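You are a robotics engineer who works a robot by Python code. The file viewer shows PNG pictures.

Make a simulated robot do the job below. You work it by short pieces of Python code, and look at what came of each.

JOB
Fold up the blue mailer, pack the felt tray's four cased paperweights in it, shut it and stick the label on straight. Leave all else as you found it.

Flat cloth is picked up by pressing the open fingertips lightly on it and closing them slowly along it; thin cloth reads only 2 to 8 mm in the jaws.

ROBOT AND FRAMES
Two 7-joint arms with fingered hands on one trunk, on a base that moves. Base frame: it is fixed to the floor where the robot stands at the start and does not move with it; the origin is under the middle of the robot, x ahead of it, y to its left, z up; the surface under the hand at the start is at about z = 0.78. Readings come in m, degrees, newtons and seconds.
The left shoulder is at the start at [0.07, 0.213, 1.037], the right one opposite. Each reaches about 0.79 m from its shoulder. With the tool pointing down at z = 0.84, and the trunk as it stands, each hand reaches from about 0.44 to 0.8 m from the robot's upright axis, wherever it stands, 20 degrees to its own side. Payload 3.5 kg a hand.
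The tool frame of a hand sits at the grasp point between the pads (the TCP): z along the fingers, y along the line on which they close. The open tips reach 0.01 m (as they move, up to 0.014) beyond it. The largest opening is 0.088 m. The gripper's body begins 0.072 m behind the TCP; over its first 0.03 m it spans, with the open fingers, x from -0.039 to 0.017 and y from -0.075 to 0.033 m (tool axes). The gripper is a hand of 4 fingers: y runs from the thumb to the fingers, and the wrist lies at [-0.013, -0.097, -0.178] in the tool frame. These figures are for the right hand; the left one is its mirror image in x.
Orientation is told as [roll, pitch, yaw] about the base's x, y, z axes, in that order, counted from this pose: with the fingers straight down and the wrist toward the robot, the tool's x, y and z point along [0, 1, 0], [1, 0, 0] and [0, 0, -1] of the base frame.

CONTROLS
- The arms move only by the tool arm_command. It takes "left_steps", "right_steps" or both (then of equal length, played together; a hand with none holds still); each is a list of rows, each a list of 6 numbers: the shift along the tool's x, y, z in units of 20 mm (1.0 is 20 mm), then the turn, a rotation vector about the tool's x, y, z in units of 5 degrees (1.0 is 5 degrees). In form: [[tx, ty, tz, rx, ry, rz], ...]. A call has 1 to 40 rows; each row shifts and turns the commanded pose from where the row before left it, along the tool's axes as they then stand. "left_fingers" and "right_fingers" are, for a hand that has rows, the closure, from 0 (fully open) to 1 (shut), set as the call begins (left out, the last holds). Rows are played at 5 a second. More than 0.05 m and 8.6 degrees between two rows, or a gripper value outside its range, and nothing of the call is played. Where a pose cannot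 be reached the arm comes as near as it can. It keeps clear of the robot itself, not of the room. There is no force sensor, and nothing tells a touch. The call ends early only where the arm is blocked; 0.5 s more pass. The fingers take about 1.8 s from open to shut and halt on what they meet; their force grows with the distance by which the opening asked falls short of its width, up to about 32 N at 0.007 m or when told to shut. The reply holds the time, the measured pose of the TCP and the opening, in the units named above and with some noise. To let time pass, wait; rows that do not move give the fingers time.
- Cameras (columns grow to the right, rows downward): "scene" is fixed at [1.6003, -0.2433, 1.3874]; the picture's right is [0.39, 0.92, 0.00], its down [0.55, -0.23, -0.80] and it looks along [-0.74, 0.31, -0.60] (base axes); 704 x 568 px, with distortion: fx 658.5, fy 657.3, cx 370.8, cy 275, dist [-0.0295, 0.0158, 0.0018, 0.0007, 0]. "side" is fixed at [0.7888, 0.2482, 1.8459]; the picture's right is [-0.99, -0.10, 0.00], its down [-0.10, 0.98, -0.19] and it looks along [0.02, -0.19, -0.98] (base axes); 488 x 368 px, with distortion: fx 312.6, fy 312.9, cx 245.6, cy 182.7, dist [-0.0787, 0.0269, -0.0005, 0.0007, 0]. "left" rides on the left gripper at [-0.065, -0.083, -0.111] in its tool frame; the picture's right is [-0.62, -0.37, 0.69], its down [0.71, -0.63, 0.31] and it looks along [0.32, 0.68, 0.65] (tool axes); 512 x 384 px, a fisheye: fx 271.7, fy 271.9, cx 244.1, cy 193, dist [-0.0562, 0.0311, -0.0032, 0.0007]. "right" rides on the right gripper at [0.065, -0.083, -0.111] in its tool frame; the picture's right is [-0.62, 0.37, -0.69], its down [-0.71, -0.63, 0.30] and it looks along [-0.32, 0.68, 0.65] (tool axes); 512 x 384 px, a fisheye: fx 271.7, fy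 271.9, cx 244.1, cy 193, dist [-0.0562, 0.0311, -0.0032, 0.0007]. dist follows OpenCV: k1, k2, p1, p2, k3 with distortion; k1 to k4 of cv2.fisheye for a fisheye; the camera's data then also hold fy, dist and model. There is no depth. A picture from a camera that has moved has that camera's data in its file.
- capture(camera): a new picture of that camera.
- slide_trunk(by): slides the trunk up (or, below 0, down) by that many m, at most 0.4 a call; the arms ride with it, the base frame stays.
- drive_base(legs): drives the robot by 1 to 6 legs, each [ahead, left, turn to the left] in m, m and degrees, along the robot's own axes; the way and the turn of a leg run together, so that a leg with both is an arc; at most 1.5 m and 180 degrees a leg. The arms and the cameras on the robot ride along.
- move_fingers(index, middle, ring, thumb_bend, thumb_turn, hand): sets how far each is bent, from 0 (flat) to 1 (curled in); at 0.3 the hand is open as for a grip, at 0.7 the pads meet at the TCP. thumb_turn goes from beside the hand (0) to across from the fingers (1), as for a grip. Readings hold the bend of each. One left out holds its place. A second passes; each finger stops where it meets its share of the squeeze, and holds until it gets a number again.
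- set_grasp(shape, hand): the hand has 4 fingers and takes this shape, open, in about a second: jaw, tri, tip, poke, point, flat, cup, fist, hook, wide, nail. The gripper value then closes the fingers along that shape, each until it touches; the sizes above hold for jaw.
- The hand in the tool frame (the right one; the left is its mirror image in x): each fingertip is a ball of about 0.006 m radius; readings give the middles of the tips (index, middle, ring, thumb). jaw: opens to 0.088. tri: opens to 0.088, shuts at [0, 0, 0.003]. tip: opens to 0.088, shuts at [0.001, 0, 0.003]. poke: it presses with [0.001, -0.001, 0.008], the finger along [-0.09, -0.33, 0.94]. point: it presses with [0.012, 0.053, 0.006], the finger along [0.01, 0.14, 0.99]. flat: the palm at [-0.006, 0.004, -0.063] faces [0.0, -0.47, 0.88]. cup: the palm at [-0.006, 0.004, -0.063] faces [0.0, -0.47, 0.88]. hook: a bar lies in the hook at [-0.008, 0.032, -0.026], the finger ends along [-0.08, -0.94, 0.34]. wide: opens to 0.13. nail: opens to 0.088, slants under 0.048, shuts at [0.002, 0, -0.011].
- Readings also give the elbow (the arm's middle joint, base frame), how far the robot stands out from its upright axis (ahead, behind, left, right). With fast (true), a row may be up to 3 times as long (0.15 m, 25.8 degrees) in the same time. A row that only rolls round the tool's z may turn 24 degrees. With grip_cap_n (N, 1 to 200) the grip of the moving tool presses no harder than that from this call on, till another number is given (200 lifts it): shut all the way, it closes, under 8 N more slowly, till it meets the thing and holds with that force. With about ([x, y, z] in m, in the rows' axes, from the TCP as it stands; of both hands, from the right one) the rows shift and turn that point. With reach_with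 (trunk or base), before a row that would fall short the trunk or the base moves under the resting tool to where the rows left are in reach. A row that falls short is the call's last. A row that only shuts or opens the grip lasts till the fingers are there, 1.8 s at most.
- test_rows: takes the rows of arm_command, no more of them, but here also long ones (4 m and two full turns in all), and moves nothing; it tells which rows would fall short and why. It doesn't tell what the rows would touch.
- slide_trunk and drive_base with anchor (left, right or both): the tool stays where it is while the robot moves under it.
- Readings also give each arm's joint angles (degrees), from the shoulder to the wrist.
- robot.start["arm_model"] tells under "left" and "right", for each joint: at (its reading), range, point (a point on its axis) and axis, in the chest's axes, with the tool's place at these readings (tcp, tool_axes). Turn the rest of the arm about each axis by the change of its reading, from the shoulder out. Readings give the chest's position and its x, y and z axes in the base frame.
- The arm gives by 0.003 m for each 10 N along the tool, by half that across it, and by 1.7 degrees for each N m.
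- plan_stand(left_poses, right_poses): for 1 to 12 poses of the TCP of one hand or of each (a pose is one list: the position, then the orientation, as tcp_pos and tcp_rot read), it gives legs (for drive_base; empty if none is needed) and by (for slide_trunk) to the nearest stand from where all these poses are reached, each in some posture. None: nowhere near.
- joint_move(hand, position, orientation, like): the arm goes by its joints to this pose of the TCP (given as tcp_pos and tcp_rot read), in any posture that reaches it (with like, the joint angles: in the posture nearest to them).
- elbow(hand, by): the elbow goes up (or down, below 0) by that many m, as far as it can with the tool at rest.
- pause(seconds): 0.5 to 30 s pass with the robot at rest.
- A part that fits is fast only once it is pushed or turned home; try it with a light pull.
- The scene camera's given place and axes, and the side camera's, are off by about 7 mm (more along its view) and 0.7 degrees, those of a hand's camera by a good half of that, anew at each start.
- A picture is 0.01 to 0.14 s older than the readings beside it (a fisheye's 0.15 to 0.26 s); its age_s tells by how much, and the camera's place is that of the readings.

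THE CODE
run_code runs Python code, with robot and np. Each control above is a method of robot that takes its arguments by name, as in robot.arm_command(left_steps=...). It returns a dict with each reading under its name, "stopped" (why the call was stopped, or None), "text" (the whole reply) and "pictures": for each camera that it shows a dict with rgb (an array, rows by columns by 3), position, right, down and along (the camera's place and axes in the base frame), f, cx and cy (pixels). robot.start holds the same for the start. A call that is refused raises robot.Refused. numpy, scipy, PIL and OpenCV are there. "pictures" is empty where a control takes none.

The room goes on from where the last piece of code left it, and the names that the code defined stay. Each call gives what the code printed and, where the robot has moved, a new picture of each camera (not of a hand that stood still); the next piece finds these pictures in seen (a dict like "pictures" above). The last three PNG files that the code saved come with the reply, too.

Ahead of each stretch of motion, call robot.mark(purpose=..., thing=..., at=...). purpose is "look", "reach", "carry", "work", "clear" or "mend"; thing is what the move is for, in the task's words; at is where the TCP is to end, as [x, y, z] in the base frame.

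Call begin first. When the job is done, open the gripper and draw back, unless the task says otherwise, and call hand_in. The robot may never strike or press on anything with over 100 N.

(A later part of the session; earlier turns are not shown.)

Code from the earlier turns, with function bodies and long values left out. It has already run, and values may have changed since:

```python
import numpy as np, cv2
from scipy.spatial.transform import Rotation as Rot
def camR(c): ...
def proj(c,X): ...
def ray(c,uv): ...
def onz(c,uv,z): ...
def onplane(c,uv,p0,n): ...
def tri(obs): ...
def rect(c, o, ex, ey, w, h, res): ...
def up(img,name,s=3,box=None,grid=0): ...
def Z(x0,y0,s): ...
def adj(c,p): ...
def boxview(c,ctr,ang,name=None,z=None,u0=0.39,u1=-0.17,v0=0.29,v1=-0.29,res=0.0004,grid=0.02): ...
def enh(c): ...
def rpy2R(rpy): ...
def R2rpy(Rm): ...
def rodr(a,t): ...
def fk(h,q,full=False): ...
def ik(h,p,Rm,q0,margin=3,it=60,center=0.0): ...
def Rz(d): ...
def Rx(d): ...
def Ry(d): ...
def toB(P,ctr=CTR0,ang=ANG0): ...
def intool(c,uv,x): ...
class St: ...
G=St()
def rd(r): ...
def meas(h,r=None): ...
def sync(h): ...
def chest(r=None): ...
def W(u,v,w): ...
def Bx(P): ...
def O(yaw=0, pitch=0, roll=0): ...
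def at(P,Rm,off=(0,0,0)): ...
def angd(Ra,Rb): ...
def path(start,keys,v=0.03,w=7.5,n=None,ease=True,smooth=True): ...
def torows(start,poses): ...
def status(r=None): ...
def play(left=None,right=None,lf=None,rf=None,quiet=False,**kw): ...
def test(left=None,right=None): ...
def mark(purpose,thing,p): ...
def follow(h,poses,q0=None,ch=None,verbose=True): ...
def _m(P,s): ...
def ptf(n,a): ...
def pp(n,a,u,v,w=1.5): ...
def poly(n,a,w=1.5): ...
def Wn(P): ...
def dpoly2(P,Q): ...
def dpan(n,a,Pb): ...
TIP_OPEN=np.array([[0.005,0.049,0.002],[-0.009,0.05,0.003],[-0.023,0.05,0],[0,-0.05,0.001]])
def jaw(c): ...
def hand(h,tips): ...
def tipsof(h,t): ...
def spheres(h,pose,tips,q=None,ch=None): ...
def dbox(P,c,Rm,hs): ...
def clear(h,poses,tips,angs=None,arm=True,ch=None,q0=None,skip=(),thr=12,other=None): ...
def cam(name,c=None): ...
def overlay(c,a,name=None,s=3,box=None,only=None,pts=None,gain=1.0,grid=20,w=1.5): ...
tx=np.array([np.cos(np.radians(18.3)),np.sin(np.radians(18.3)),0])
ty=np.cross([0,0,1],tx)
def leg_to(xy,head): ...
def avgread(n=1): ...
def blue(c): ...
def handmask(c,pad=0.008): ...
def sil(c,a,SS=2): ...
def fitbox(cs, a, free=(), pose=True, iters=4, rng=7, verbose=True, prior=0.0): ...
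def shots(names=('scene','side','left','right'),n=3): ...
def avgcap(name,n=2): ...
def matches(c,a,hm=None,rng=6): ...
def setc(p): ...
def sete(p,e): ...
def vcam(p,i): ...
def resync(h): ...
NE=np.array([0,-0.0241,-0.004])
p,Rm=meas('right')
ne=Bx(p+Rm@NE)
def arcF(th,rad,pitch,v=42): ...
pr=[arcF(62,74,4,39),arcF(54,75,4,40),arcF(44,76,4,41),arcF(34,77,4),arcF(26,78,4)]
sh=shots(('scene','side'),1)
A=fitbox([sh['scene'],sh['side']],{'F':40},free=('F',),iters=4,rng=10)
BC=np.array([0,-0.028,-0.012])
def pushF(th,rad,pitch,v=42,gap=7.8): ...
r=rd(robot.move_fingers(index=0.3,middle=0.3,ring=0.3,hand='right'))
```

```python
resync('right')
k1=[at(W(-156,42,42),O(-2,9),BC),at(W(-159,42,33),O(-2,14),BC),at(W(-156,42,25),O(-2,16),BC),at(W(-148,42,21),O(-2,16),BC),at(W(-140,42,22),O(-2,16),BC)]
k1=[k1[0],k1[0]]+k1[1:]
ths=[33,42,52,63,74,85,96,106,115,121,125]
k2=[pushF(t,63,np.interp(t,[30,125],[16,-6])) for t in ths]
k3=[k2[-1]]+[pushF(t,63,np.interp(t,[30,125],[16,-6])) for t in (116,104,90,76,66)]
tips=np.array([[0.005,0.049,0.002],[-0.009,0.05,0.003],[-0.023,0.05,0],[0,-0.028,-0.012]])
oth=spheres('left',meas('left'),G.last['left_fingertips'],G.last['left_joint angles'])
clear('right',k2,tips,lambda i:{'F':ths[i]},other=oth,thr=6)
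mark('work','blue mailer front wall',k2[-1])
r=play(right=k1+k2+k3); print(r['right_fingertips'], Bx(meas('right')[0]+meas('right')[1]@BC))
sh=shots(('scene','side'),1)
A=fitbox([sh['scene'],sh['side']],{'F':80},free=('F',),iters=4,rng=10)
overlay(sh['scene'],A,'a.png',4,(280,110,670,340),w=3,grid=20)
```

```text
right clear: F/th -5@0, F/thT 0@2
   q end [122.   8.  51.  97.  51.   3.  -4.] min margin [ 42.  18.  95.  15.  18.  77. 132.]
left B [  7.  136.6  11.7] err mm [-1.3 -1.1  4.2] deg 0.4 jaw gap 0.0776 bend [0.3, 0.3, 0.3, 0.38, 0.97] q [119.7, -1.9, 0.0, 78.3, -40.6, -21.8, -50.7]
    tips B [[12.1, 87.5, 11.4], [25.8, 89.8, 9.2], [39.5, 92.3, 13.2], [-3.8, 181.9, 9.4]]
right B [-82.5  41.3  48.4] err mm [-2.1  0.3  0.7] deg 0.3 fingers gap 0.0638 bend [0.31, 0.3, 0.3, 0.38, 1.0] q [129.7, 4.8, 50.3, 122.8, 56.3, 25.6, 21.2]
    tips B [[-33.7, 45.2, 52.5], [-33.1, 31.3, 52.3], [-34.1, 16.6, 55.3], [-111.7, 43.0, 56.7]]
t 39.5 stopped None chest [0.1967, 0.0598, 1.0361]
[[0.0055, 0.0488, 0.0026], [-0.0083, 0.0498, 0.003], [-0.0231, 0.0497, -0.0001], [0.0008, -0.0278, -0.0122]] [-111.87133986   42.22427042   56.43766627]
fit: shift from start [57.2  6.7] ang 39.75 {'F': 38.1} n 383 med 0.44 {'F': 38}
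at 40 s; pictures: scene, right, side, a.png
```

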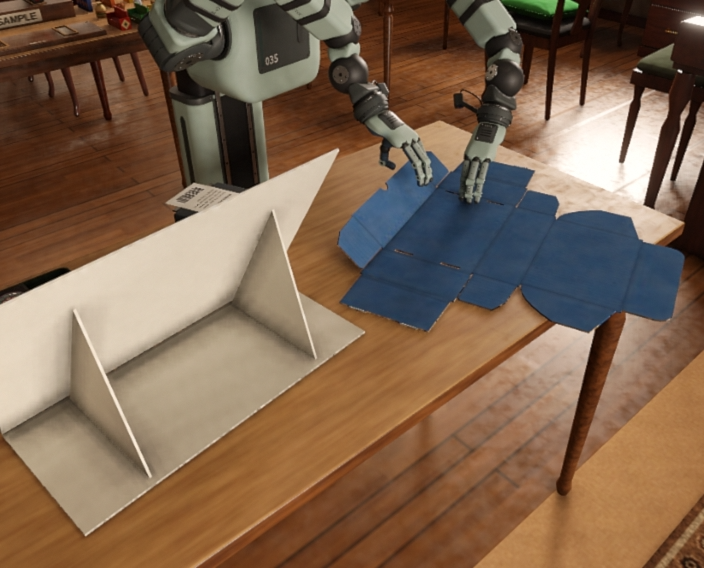

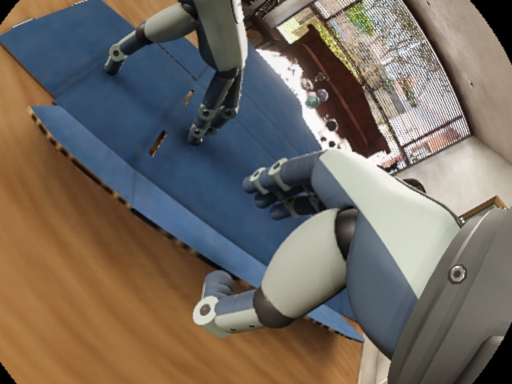

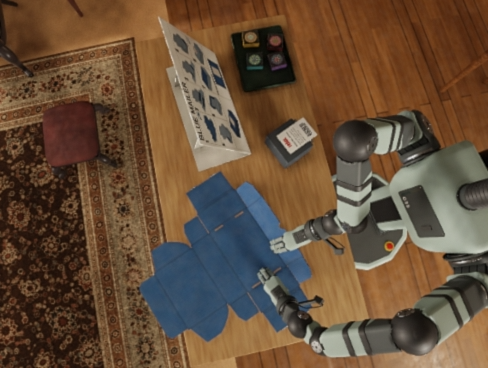

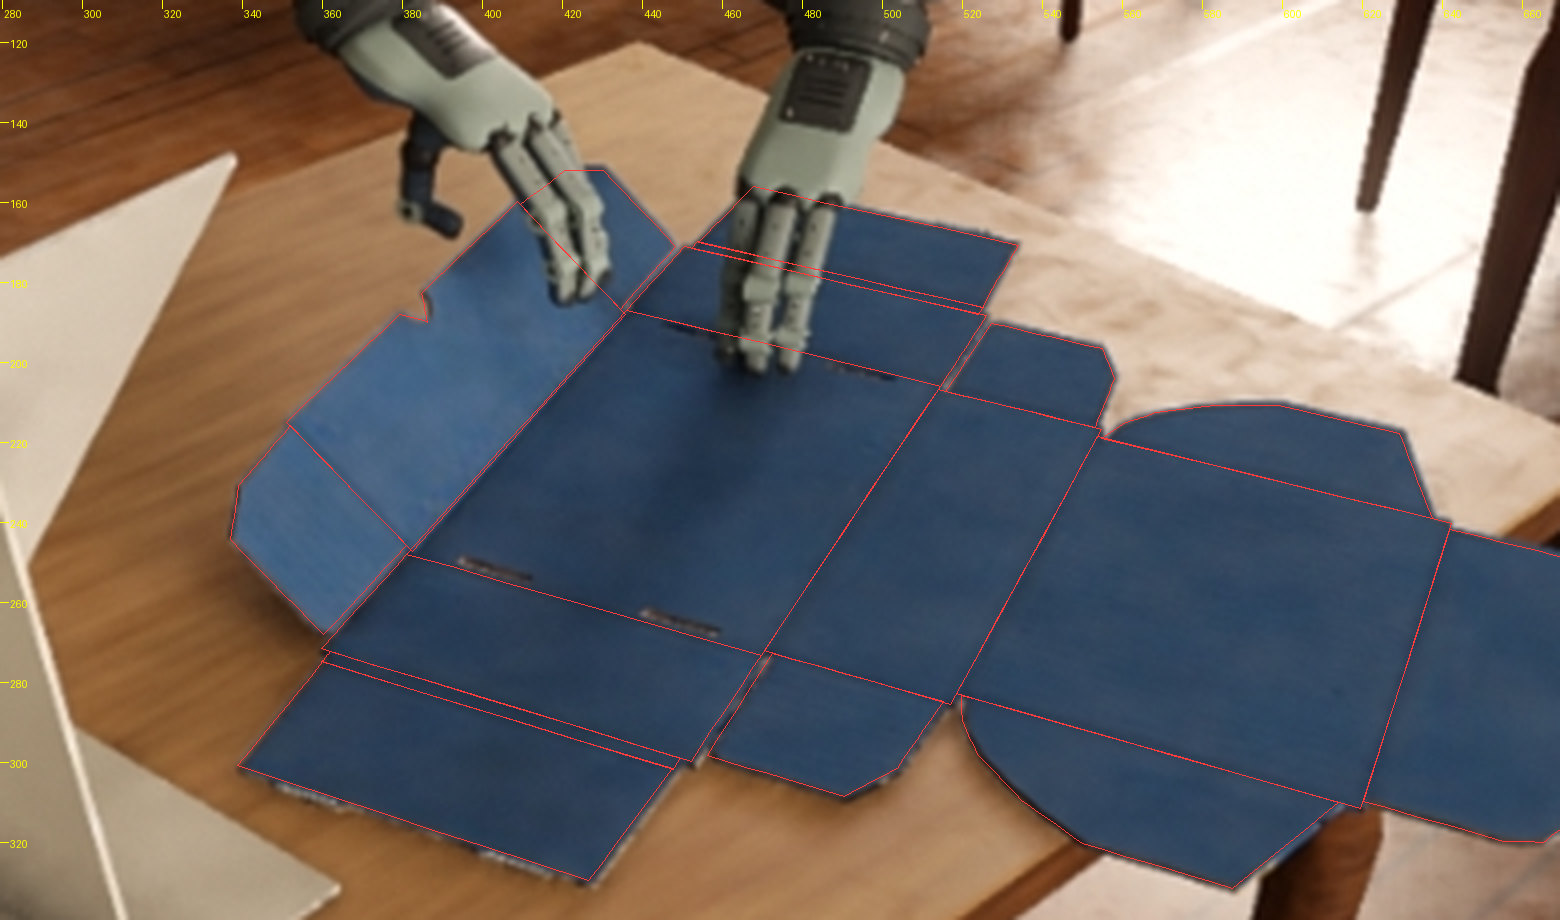

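```python
resync('right'); A={'F':38}
G.cmd['left']=(G.cmd['left'][0]+Rz(G.A)@np.array([0,0,0]),G.cmd['left'][1])
MID=np.array([0.009,0.05,0.003])      # left middle fingertip
Rh=O(-75,-4)
c0=G.cmd['left']
pl=path(c0,[(c0[0]+[0,0,0.016],c0[1]),at(W(36,40,22),Rh,MID),at(W(36,22,14),Rh,MID),at(W(36,22,3.8),Rh,MID)],v=0.016)
def pushF(th,rad,pitch,v=-25,gap=7.8):
    t=np.radians(th); return at(W(-77-rad*np.cos(t)-gap*np.sin(t),v,1.5+rad*np.sin(t)-gap*np.cos(t)),O(0,pitch),BC)
pr=path(G.cmd['right'],[at(W(-158,0,45),O(-3,14),BC),at(W(-150,-25,31),O(0,19),BC),pushF(35,63,20)],v=0.016,n=len(pl))
tips=G.last['right_fingertips']
Ql=clear('left',pl,jaw(0)*[-1,1,1],A,thr=5)
clear('right',pr,tips,A,thr=5,other=lambda i:spheres('left',pl[i],jaw(0)*[-1,1,1],Ql[i]))
ths=[42,52,63,74,85,96,107,118,129,140,150,158,164]
k2=[pushF(t,63,20) for t in ths]
clear('right',k2,tips,lambda i:{'F':ths[i]},thr=5,other=spheres('left',pl[-1],jaw(0)*[-1,1,1],Ql[-1]))
clear('left',[pl[-1]]*13,jaw(0)*[-1,1,1],lambda i:{'F':ths[i]},thr=8,arm=False)
test(pl,pr)
```

```text
left clear: B/midT -5@7, B/idxT -4@7, B/ringT -2@7, table/midT -2@7, table/idxT -1@7, table/ringT 1@7, B/mid 2@7, B/idx 3@7, B/thT 4@7, SL/thT 4@7
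   q end [113.  -4.  19.  64. -12. -29. -46.] min margin [ 49.  18. 128.  62.  45.  85. 121.]
right clear: F/th -0@7, F/thT 3@7
   q end [119.  37.  42. 127.  25.  50. -34.] min margin [ 41.  31.  98.  13.  29.  65. 138.]
right clear: F/th -2@0, F/thT 0@0
   q end [111.  26.  46.  99.  21.  34. -39.] min margin [ 45.  49. 101.  17.  57.  67. 133.]
left clear: B/midT -5@0, B/idxT -4@0, B/ringT -2@0, table/midT -2@0, table/idxT -1@0, F/th 0@12, table/ringT 1@0, B/mid 2@0, FL/th 2@12, B/idx 3@0, B/thT 4@0, SL/thT 4@0, F/thT 4@12, B/ring 5@0, FL/thT 5@12, table/mid 5@0, table/idx 6@0, table/thT 7@0
every row is in reach
left fingertips at the last pose, as now bent (base frame): [[0.773, 0.293, 0.785], [0.782, 0.303, 0.784], [0.79, 0.315, 0.787], [0.698, 0.35, 0.793]]
right fingertips at the last pose, as now bent (base frame): [[0.739, 0.214, 0.824], [0.749, 0.204, 0.823], [0.757, 0.192, 0.826], [0.683, 0.161, 0.811]]
at 42 s; pictures: scene, side
```

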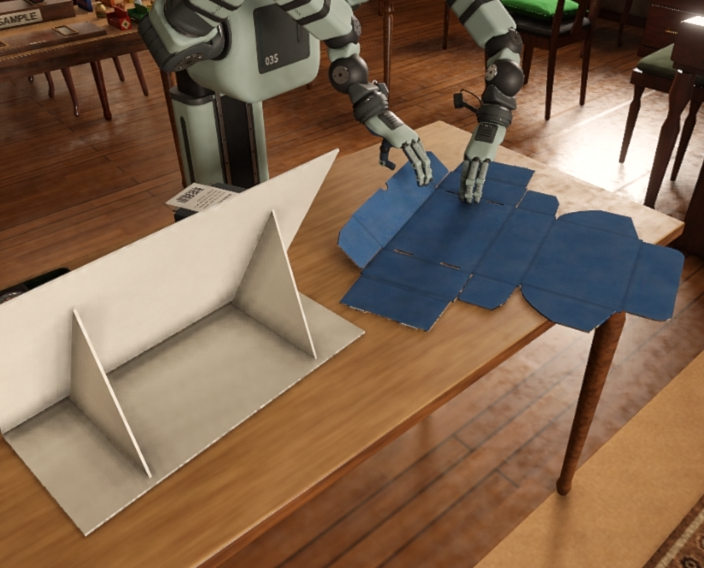

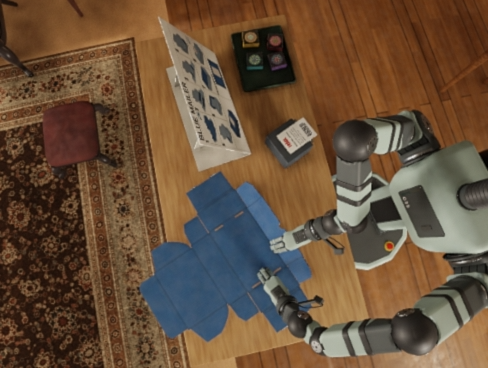

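```python
pl=path(c0,[(c0[0]+[0,0,0.016],c0[1]),at(W(44,40,22),Rh,MID),at(W(46,22,14),Rh,MID),at(W(46,22,3.5),Rh,MID)],v=0.016)
pr=path(G.cmd['right'],[at(W(-158,0,45),O(-3,14),BC),at(W(-150,-25,31),O(0,19),BC),pushF(33,63,20)],v=0.016,n=len(pl))
mark('mend','blue mailer front wall',pr[-1])
r=play(pl,pr)
mark('work','blue mailer front wall',k2[5])
r=play(right=k2[:6]); print(r['right_fingertips'], Bx(meas('right')[0]+meas('right')[1]@BC))
sh=shots(('scene','side'),1)
A=fitbox([sh['scene'],sh['side']],{'F':92},free=('F',),iters=4,rng=10)
overlay(sh['scene'],A,'a.png',4,(310,110,700,340),w=3,grid=20)
```

```text
left B [24.4 65.5 15.1] err mm [-0.1 -2.1  5.1] deg 0.7 jaw gap 0.0812 bend [0.3, 0.3, 0.3, 0.35, 0.97] q [113.7, -10.0, 5.7, 60.0, -27.4, -27.5, -33.1]
    tips B [[31.7, 16.9, 10.8], [45.1, 20.5, 10.7], [58.9, 22.8, 12.5], [11.3, 114.2, 17.2]]
right B [-103.3  -25.1   28.3] err mm [ 0.4 -0.1  0.7] deg 0.2 fingers gap 0.0638 bend [0.31, 0.3, 0.3, 0.38, 1.0] q [122.8, 32.4, 36.0, 128.1, 21.4, 50.2, -30.9]
    tips B [[-56.5, -19.7, 42.6], [-55.5, -33.5, 42.6], [-56.7, -48.3, 45.5], [-133.6, -24.2, 30.2]]
t 44.0 stopped None chest [0.1979, 0.0581, 1.0361]
left B [26.3 64.3 15.2] err mm [ 1.8 -3.3  5.2] deg 1.3 jaw gap 0.0821 bend [0.3, 0.29, 0.3, 0.35, 0.97] q [113.6, -9.9, 5.7, 59.8, -27.4, -27.2, -33.0]
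    tips B [[33.9, 15.8, 11.3], [51.4, 17.9, 9.5], [61.0, 21.8, 13.2], [12.9, 112.9, 16.8]]
right B [-49.1 -27.2  63.4] err mm [-1.3 -2.2  0.1] deg 0.2 fingers gap 0.0649 bend [0.31, 0.3, 0.3, 0.38, 1.0] q [125.1, 29.3, 40.6, 116.9, 25.8, 37.8, -29.0]
    tips B [[-2.3, -21.8, 77.6], [-1.3, -35.7, 77.5], [-2.5, -50.4, 80.4], [-79.4, -26.9, 63.6]]
t 45.7 stopped None chest [0.1983, 0.0578, 1.0359]
[[0.0055, 0.0488, 0.0026], [-0.0083, 0.0498, 0.003], [-0.0231, 0.0497, -0.0001], [0.0002, -0.0284, -0.0105]] [-79.50482184 -27.12058752  65.15281293]
fit: shift from start [63.2  6.5] ang 40.99 {'F': 87.0} n 460 med 0.26 {'F': 28}
at 46 s; pictures: scene, right, left, side, a.png
```

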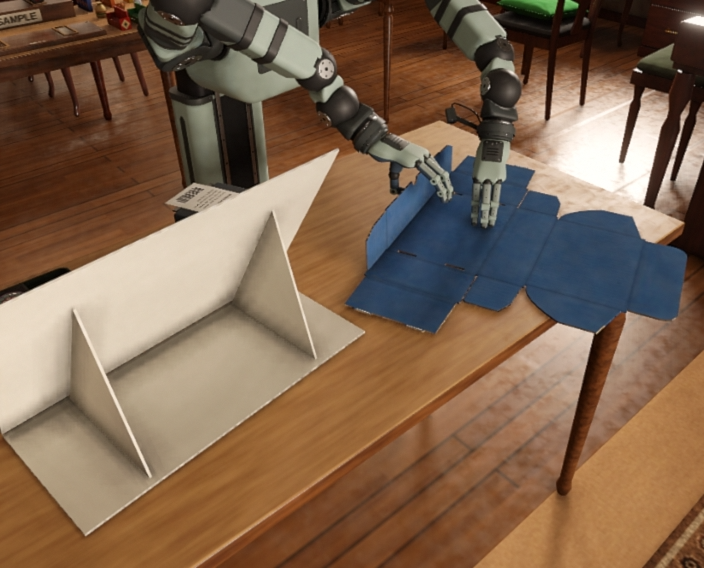

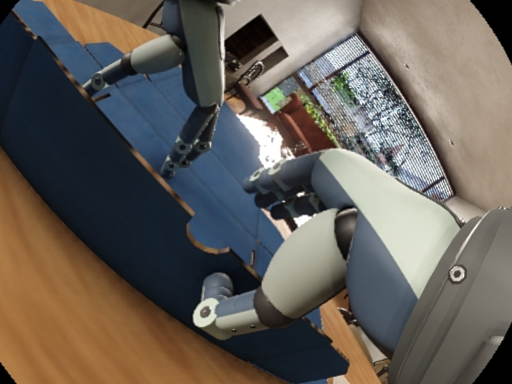

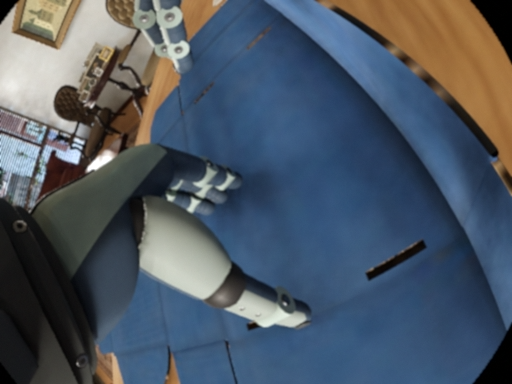

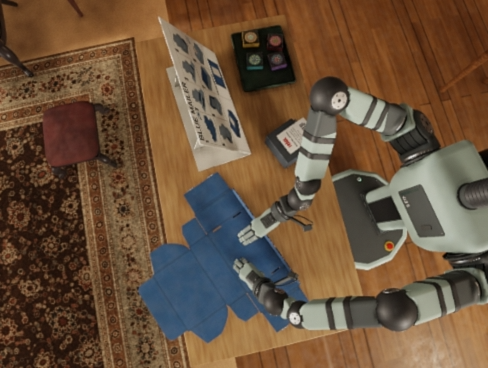

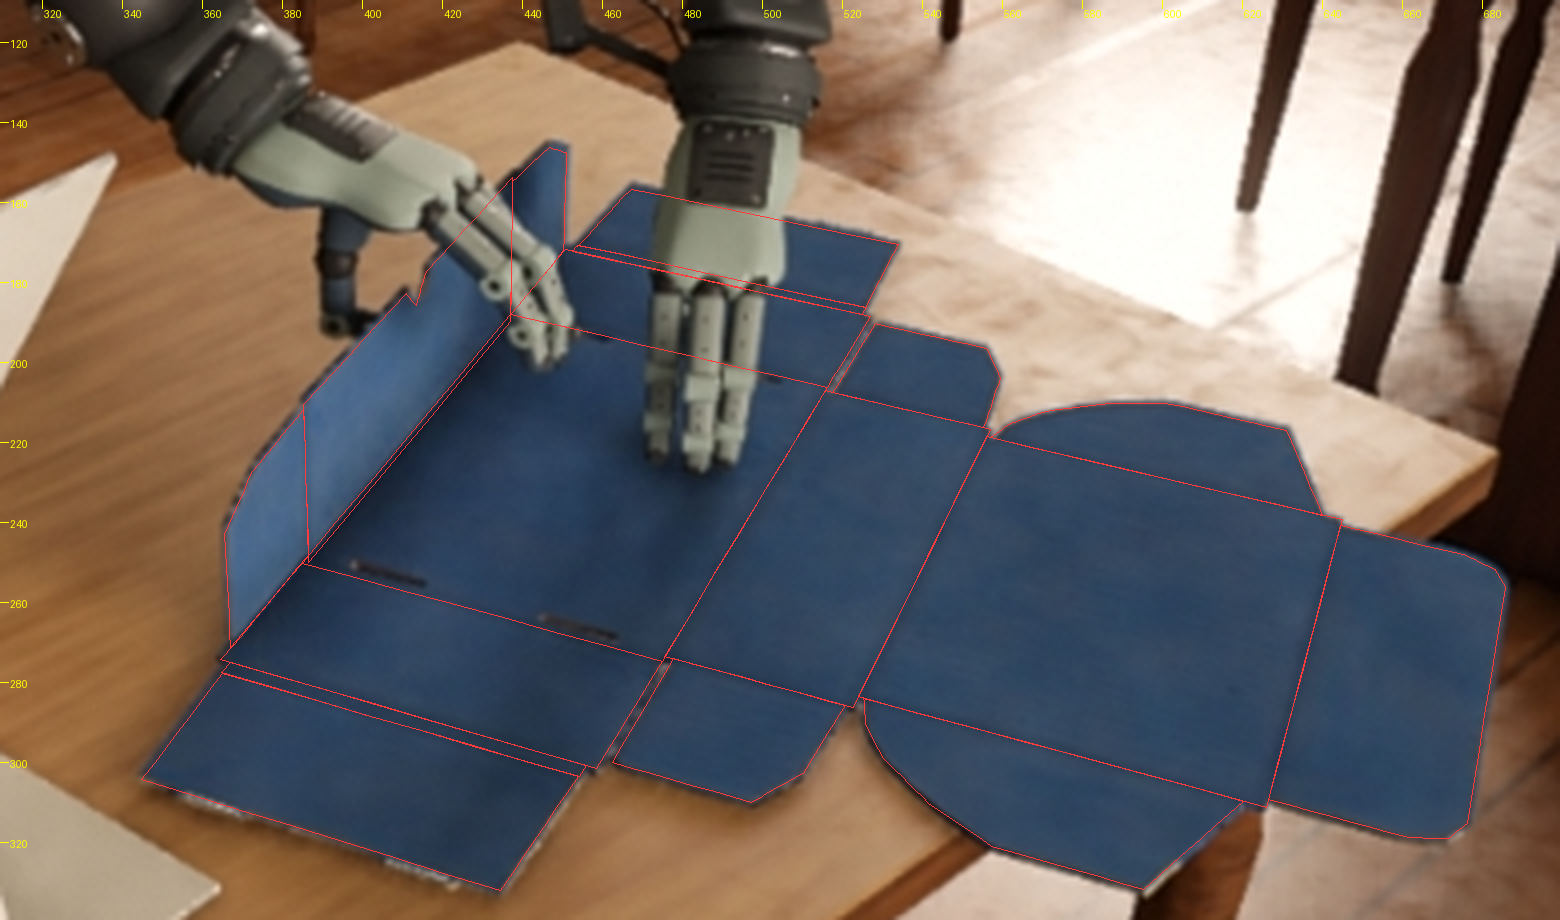

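```python
ths=[97,108,119,130,141,151,159,165]
k2=[pushF(t,63,20,v=-26) for t in ths]
mark('work','blue mailer front wall',k2[-1])
r=play(right=k2+[k2[-1]]*2); print(r['right_fingertips'], Bx(meas('right')[0]+meas('right')[1]@BC))
sh=shots(('scene','side'),1)
overlay(sh['scene'],{'F':163},'a.png',4,(310,110,700,340),w=3,grid=20)
```

```text
left B [19.3 67.5 16.6] err mm [-0.7 -1.2  6.6] deg 1.1 jaw gap 0.0815 bend [0.3, 0.31, 0.3, 0.35, 0.97] q [112.8, -10.0, 5.7, 58.8, -27.2, -27.8, -32.9]
    tips B [[25.8, 18.8, 12.5], [40.7, 22.1, 10.3], [53.1, 24.2, 14.4], [7.0, 116.3, 18.4]]
right B [ 10.  -24.2  36.9] err mm [-2.2  1.8 13.3] deg 0.4 fingers gap 0.0624 bend [0.31, 0.3, 0.3, 0.39, 1.0] q [116.0, 22.9, 40.0, 98.1, 17.1, 29.6, -35.7]
    tips B [[56.8, -18.7, 51.0], [57.9, -32.5, 50.9], [56.8, -47.3, 53.7], [-19.1, -25.6, 38.9]]
t 47.9 stopped None chest [0.1935, 0.0567, 1.0368]
[[0.0055, 0.0488, 0.0026], [-0.0083, 0.0498, 0.003], [-0.0231, 0.0497, -0.0001], [-0.0013, -0.0267, -0.0117]] [-20.39169202 -24.2543558   38.70575269]
at 48 s; pictures: scene, right, side, a.png
```

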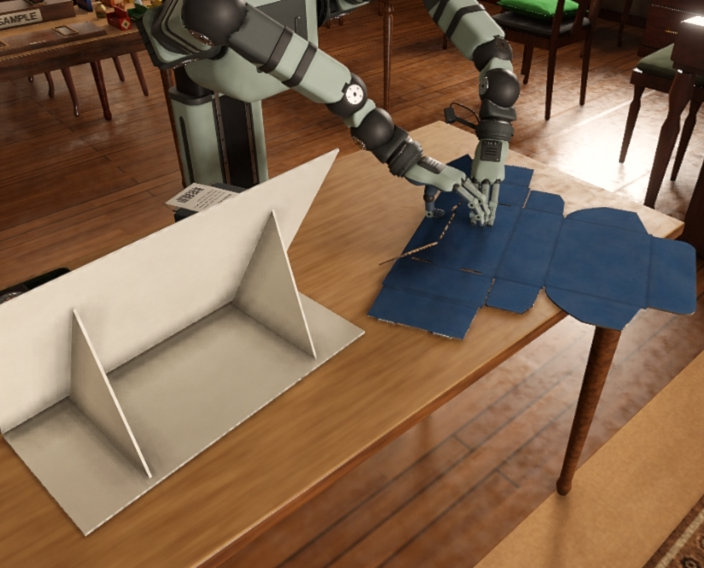

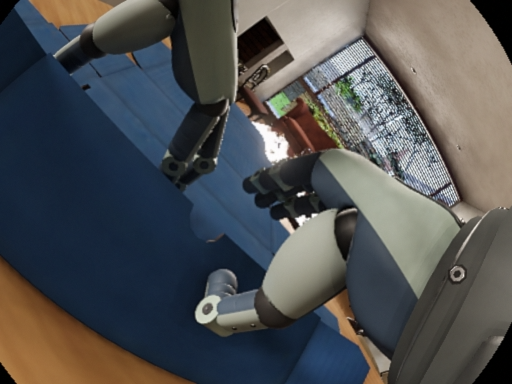

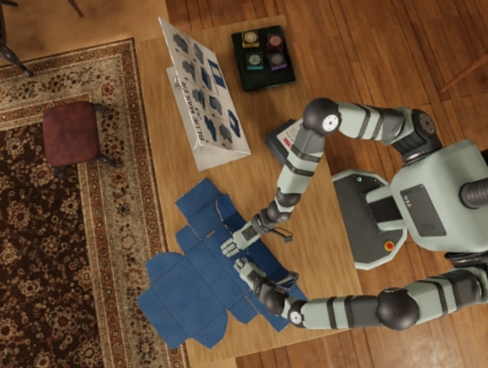

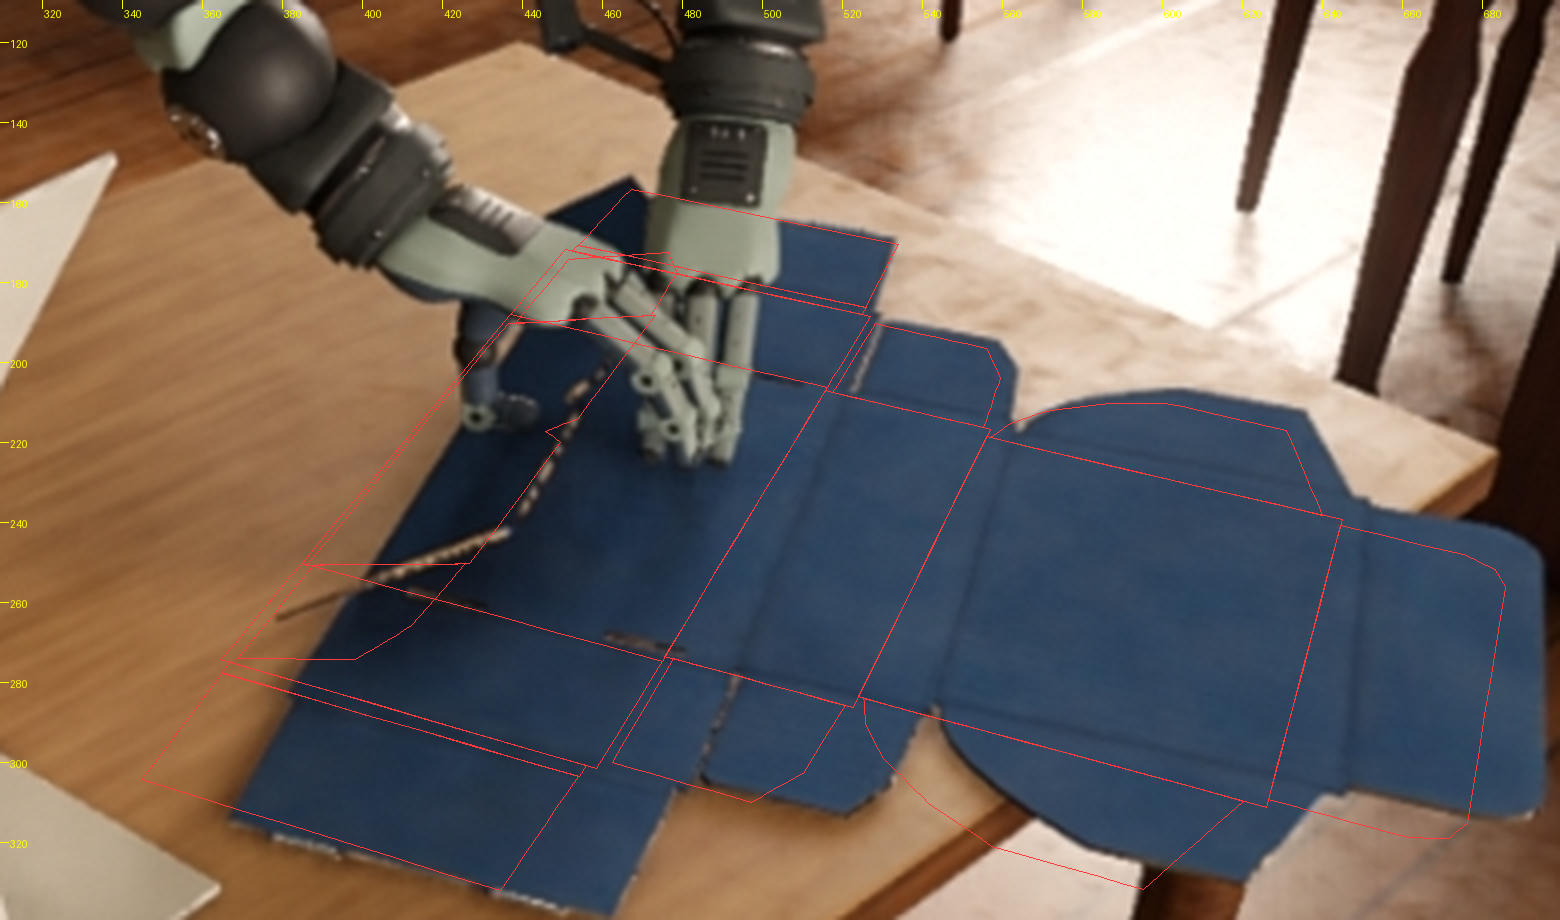

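```python
G.C=W(17,0,0)[:2]; G.A+=5
A=fitbox([sh['scene'],sh['side']],{'F':148,'FR':-35,'FL':-35},free=('F','FR','FL'),iters=4,rng=10)
overlay(sh['scene'],A,'a.png',4,(310,110,700,350),w=3,grid=20)
p,Rm=meas('right'); print(Bx(p+Rm@BC), Bx(G.cmd['right'][0]+G.cmd['right'][1]@BC)); status()
```

```text
fit: shift from start [82.1  9.6] ang 45.35 {'F': 152.3, 'FR': -24.2, 'FL': -24.8} n 493 med 0.44 {'F': 36, 'FR': 15, 'FL': 5}
[-41.07737395 -19.71912733  38.70575269] [-38.99028285 -21.62895107  25.33982129]
left B [ 5.5 68.7 16.6] err mm [-0.8 -1.1  6.6] deg 1.1 jaw gap 0.0815 bend [0.3, 0.31, 0.3, 0.35, 0.97] q [112.8, -10.0, 5.7, 58.8, -27.2, -27.8, -32.9]
    tips B [[8.3, 19.7, 12.5], [23.4, 21.9, 10.3], [35.9, 23.0, 14.4], [-3.0, 118.4, 18.4]]
right B [-10.8 -22.   36.9] err mm [-2.1  2.  13.3] deg 0.4 fingers gap 0.0624 bend [0.31, 0.3, 0.3, 0.39, 1.0] q [116.0, 22.9, 40.0, 98.1, 17.1, 29.6, -35.7]
    tips B [[36.3, -20.0, 51.0], [36.4, -33.9, 50.9], [34.1, -48.5, 53.7], [-39.9, -21.1, 38.9]]
t 47.9 stopped None chest [0.1935, 0.0567, 1.0368]
at 48 s; pictures: a.png
```

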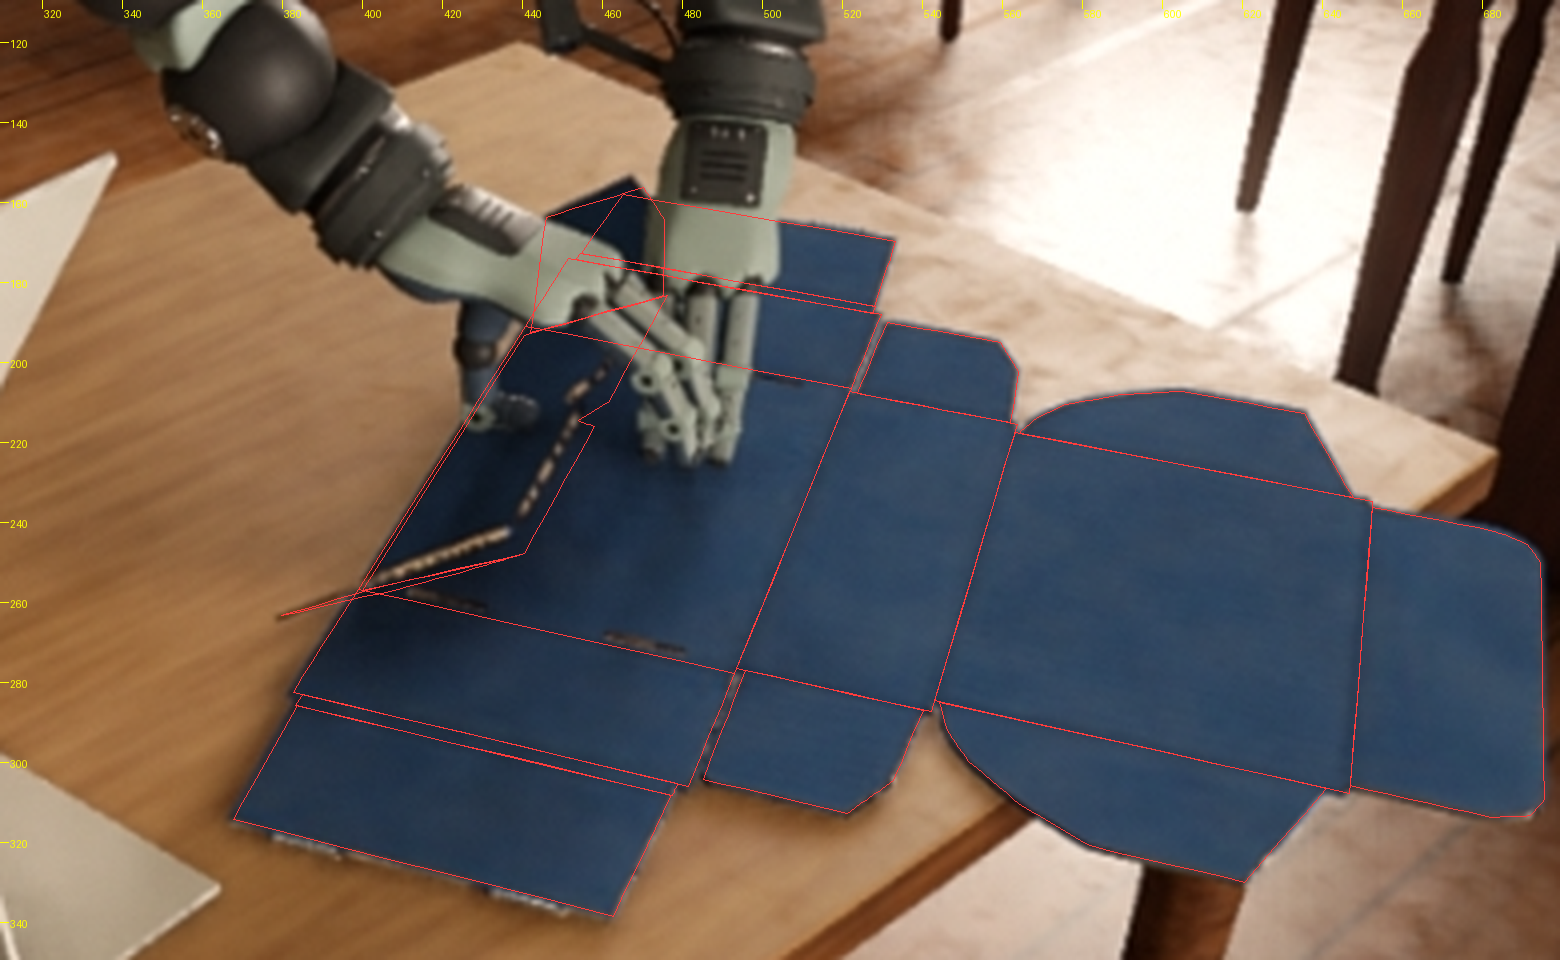

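```python
def pushF(th,rad,pitch,v=-21,gap=7.8,yaw=-4.4):
    t=np.radians(th); return at(W(-77-rad*np.cos(t)-gap*np.sin(t),v,1.5+rad*np.sin(t)-gap*np.cos(t)),O(yaw,pitch),BC)
k3=[pushF(t,rr_,20) for t,rr_ in [(143,51),(131,52),(118,54),(104,56),(90,58),(76,60),(64,61),(56,61)]]
mark('work','blue mailer front wall',k3[-1])
r=play(right=k3); print(r['right_fingertips'], Bx(meas('right')[0]+meas('right')[1]@BC))
sh=shots(('scene','side','right'),1)
A=fitbox([sh['scene'],sh['side']],{'F':75,'FR':-5,'FL':-5},free=('F','FR','FL'),iters=4,rng=10)
overlay(sh['scene'],A,'a.png',4,(310,110,700,350),w=3,grid=20)
```

```text
left B [ 5.6 67.8 14.9] err mm [-0.8 -2.   4.9] deg 0.9 jaw gap 0.0813 bend [0.3, 0.31, 0.3, 0.35, 0.97] q [113.6, -9.9, 5.8, 59.9, -27.6, -27.6, -33.1]
    tips B [[8.0, 18.7, 10.7], [22.8, 21.5, 9.1], [35.7, 21.9, 12.6], [-2.6, 117.5, 16.8]]
right B [-87.5 -25.1  45.6] err mm [-0.2 -1.8 -0.4] deg 0.2 fingers gap 0.0637 bend [0.31, 0.3, 0.3, 0.38, 1.0] q [123.7, 32.4, 37.5, 118.9, 19.4, 39.7, -35.4]
    tips B [[-40.5, -23.1, 59.9], [-40.4, -36.9, 59.9], [-42.7, -51.6, 62.7], [-117.7, -22.2, 46.8]]
t 50.4 stopped None chest [0.1972, 0.0587, 1.035]
[[0.0055, 0.0488, 0.0026], [-0.0083, 0.0498, 0.003], [-0.0231, 0.0497, -0.0001], [0.0007, -0.0281, -0.0116]] [-117.82910304  -22.86185039   47.24664241]
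fit: shift from start [81.5  9.3] ang 45.37 {'F': 73.9, 'FR': -7.3, 'FL': -7.2} n 484 med 0.26 {'F': 31, 'FR': 32, 'FL': 20}
at 51 s; pictures: scene, right, side, a.png
```

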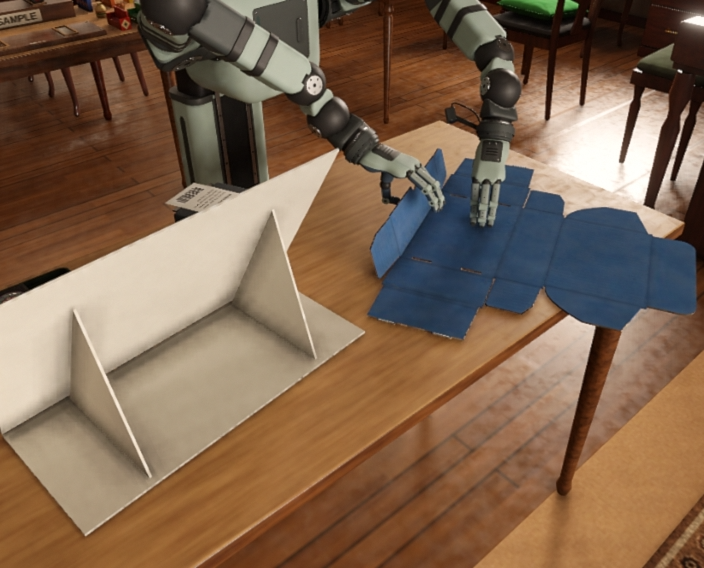

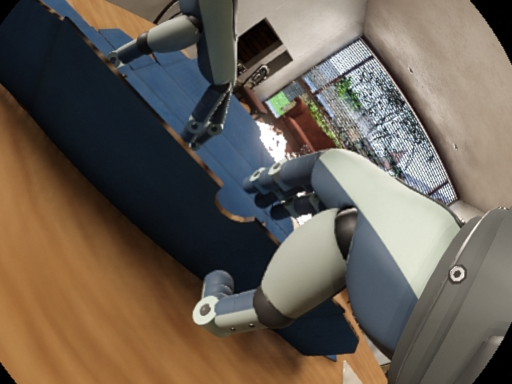

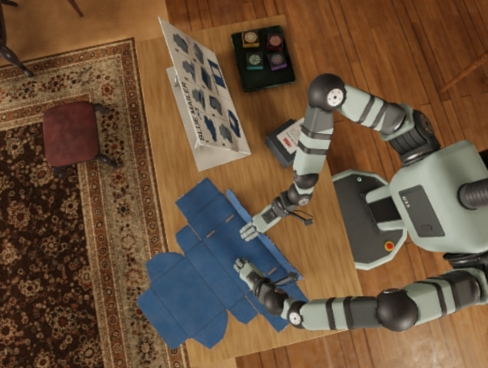

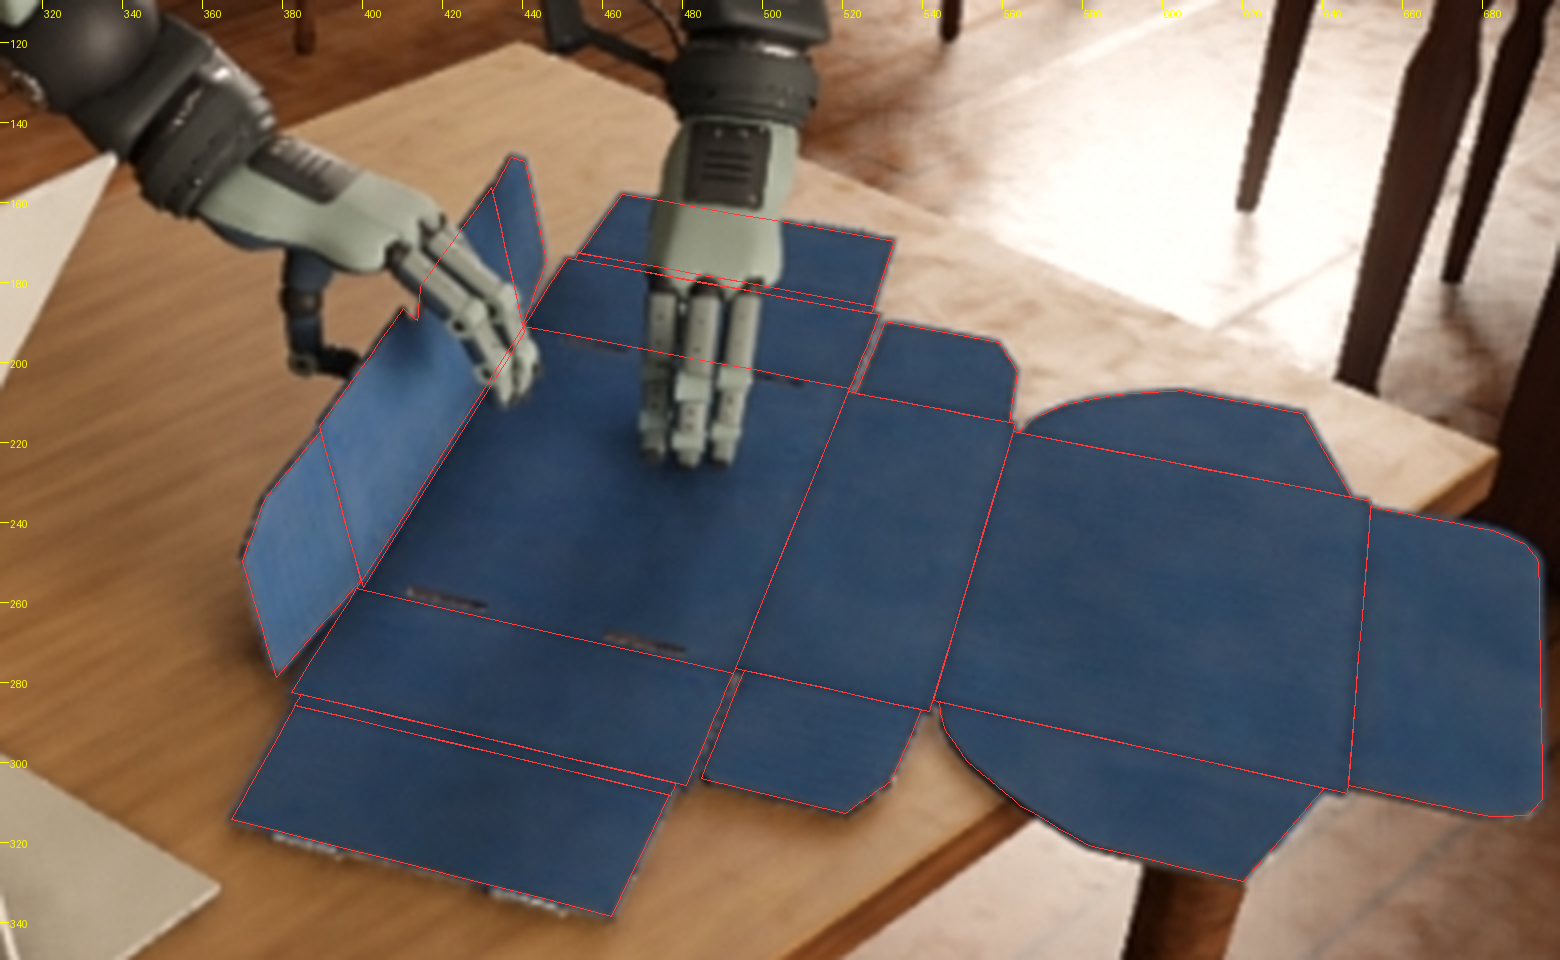

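```python
A={'F':73.9,'FR':-7.3,'FL':-7.2}
TA=18.3; TFL=np.array([0.347,0.466,0.78])
def T2W(X,Y): return TFL+tx*X-ty*Y
def W2T(P): d=np.asarray(P)[:2]-TFL[:2]; return np.round([d@tx[:2],-d@ty[:2]],3)
print('box',W2T(G.C),'robot',W2T(chest()[0]))
FLAT=np.array([[0.012,0.086,-0.017],[-0.007,0.089,-0.016],[-0.026,0.085,-0.02],[0.035,-0.01,-0.03]])
def mir(t): return np.array(t)*[-1,1,1]
cur=(G.C.copy(),G.A)
def pushK(th,rad,v,pitch,yaw,gap=8,tip=mir(FLAT[1])):
    t=np.radians(th); return at(W(77+rad*np.cos(t)+gap*np.sin(t),v,1.5+rad*np.sin(t)-gap*np.cos(t)),O(yaw,pitch),tip)
def ikw(h,pose,ch,q0):
    q,ep,er=ik(h,ch[1].T@(pose[0]-ch[0]),ch[1].T@pose[1],q0,center=5,it=70); return q,ep<.002 and er<1
for BXY in [(0.21,0.108),(0.26,0.108)]:
  for rob in [None,(-0.26,0.2,27),(-0.27,0.12,20)]:
    G.C=T2W(*BXY)[:2]; G.A=108.3
    ch=chest() if rob is None else (np.r_[T2W(*rob[:2])[:2],1.037],Rz(rob[2]))
    for yw in [-165,-150]:
        s=''; q=np.array([90,40,-30,70,0,20,0.])
        for th,pi in [(0,53),(45,35),(90,15),(140,0)]:
            q,ok_=ikw('left',pushK(th,64,25,pi,yw),ch,q); s+=' %s(%d)'%('ok' if ok_ else 'NO',q[3])
        qr,okr=ikw('right',at(W(-5,20,9),O(-10,-15),FLAT[1]),ch,[120,20,30,90,20,0,30.])
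        print(BXY,rob,yw,s,'right',okr,np.round(qr))
G.C,G.A=cur
```

```text
box [0.36  0.317] robot [-0.27  0.34]
(0.21, 0.108) None -165  NO(25) ok(49) ok(78) ok(93) right True [124.  -6.  43.  91.  18. -21. -53.]
(0.21, 0.108) None -150  ok(34) ok(71) ok(95) ok(107) right True [124.  -6.  43.  91.  18. -21. -53.]
(0.21, 0.108) (-0.26, 0.2, 27) -165  ok(48) ok(82) ok(102) ok(110) right True [134.  10.  28. 114.   7. -14. -62.]
(0.21, 0.108) (-0.26, 0.2, 27) -150  ok(70) ok(102) ok(118) ok(122) right True [134.  10.  28. 114.   7. -14. -62.]
(0.21, 0.108) (-0.27, 0.12, 20) -165  ok(67) ok(98) ok(114) ok(117) right True [135.  10.  21. 111.   1. -20. -72.]
(0.21, 0.108) (-0.27, 0.12, 20) -150  ok(85) ok(114) ok(127) ok(127) right True [135.  10.  21. 111.   1. -20. -72.]
(0.26, 0.108) None -165  NO(13) ok(17) ok(63) ok(80) right True [121.  -9.  37.  79.  13. -29. -55.]
(0.26, 0.108) None -150  NO(11) ok(61) ok(84) ok(94) right True [121.  -9.  37.  79.  13. -29. -55.]
(0.26, 0.108) (-0.26, 0.2, 27) -165  ok(32) ok(67) ok(89) ok(97) right True [131.   7.  23. 102.   3. -22. -64.]
(0.26, 0.108) (-0.26, 0.2, 27) -150  ok(54) ok(90) ok(107) ok(110) right True [131.   7.  23. 102.   3. -22. -64.]
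(0.26, 0.108) (-0.27, 0.12, 20) -165  ok(49) ok(84) ok(101) ok(104) right True [130.   7.  18.  98.  -3. -27. -71.]
(0.26, 0.108) (-0.27, 0.12, 20) -150  ok(72) ok(103) ok(116) ok(116) right True [130.   7.  18.  98.  -3. -27. -71.]
at 51 s; pictures: none, as the robot has not moved
```

```python
resync('right')
mark('reach','blue mailer front wall',W(*pp('F',A,-127,-30)))
r=rd(robot.set_grasp(shape='jaw',hand='right'))
IDXL=mir(TIP_OPEN)[0]
c0=G.cmd['left']
gl=lambda:at(W(-77.5,78,36),O(-85,0),IDXL)
gr=lambda:(W(*pp('F',A,-127,-32)),O(0,16))
pl=path(c0,[(c0[0]+[0,0,0.014],c0[1]),at(W(-45,65,36),O(-82,0),IDXL),gl()],v=0.02)
pr=path(G.cmd['right'],[gr()],v=0.02,n=len(pl))
Ql=clear('left',pl,mir(jaw(0)),A,thr=6)
clear('right',pr,jaw(0),A,thr=6,other=lambda i:spheres('left',pl[i],mir(jaw(0)),Ql[i]))
# carry path
C_s,A_s=G.C.copy(),G.A; C_e,A_e=T2W(0.20,0.11)[:2],109.
cl,cr_=[],[]
for s in np.arange(1,21)/20:
    s=s-np.sin(2*np.pi*s)/(2*np.pi)*0.6
    G.C=C_s+(C_e-C_s)*s; G.A=A_s+(A_e-A_s)*s; cl.append(gl()); cr_.append(gr())
G.C,G.A=C_s,A_s
Ql2=clear('left',cl,mir(jaw(0)),None,q0=Ql[-1])
clear('right',cr_,jaw(1),None,other=lambda i:spheres('left',cl[i],mir(jaw(0)),Ql2[i]))
test(pl+cl,pr+cr_)
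```

```text
left clear: F/idxT 2@6, F/idx 3@6
   q end [130.   4.  17.  97. -17. -15. -53.] min margin [ 40.  14. 130.  47.  59.  84. 119.]
right clear: free
   q end [122.  38.  42. 116.  22.  30. -43.] min margin [ 47.  56. 105.  26.  62.  77. 129.]
 unreachable left 13 3.9 0.9 [114.  29.  72. 141.  72.  27.   4.]
 unreachable left 14 7.2 1.7 [111.  27.  76. 141.  80.  26.  10.]
 unreachable left 15 9.7 2.3 [113.  25.  74. 141.  80.  25.  15.]
 unreachable left 16 11.5 2.8 [115.  23.  73. 141.  80.  23.  19.]
 unreachable left 17 12.7 3.1 [116.  22.  71. 141.  80.  22.  23.]
 unreachable left 18 13.6 3.3 [117.  21.  71. 141.  80.  22.  25.]
 unreachable left 19 14.3 3.5 [118.  20.  70. 141.  80.  21.  27.]
left clear: free
   q end [118.  20.  70. 141.  80.  21.  27.] min margin [ 32.  28.  71.   3.   4.  88. 118.]
right clear: free
   q end [109.  18.  51.  87.   1. -22. -82.] min margin [45. 41. 96. 28. 67. 86. 90.]
left hand would fall short: row 23, 24, 26 (row 23: joint 4 at its end (1 is at the shoulder); short by 0.005 m and 3.0 degrees; the last pose is in reach with the trunk moved by 0.05 m; with reach_with the robot looks for a place from which the rows are in reach)
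left fingertips at the last pose, as now bent (base frame): [[0.522, 0.325, 0.816], [0.518, 0.338, 0.815], [0.512, 0.351, 0.818], [0.43, 0.289, 0.817]]
right fingertips at the last pose, as now bent (base frame): [[0.611, 0.394, 0.841], [0.624, 0.4, 0.84], [0.637, 0.403, 0.843], [0.647, 0.304, 0.814]]
at 52 s; pictures: scene, right, side
```

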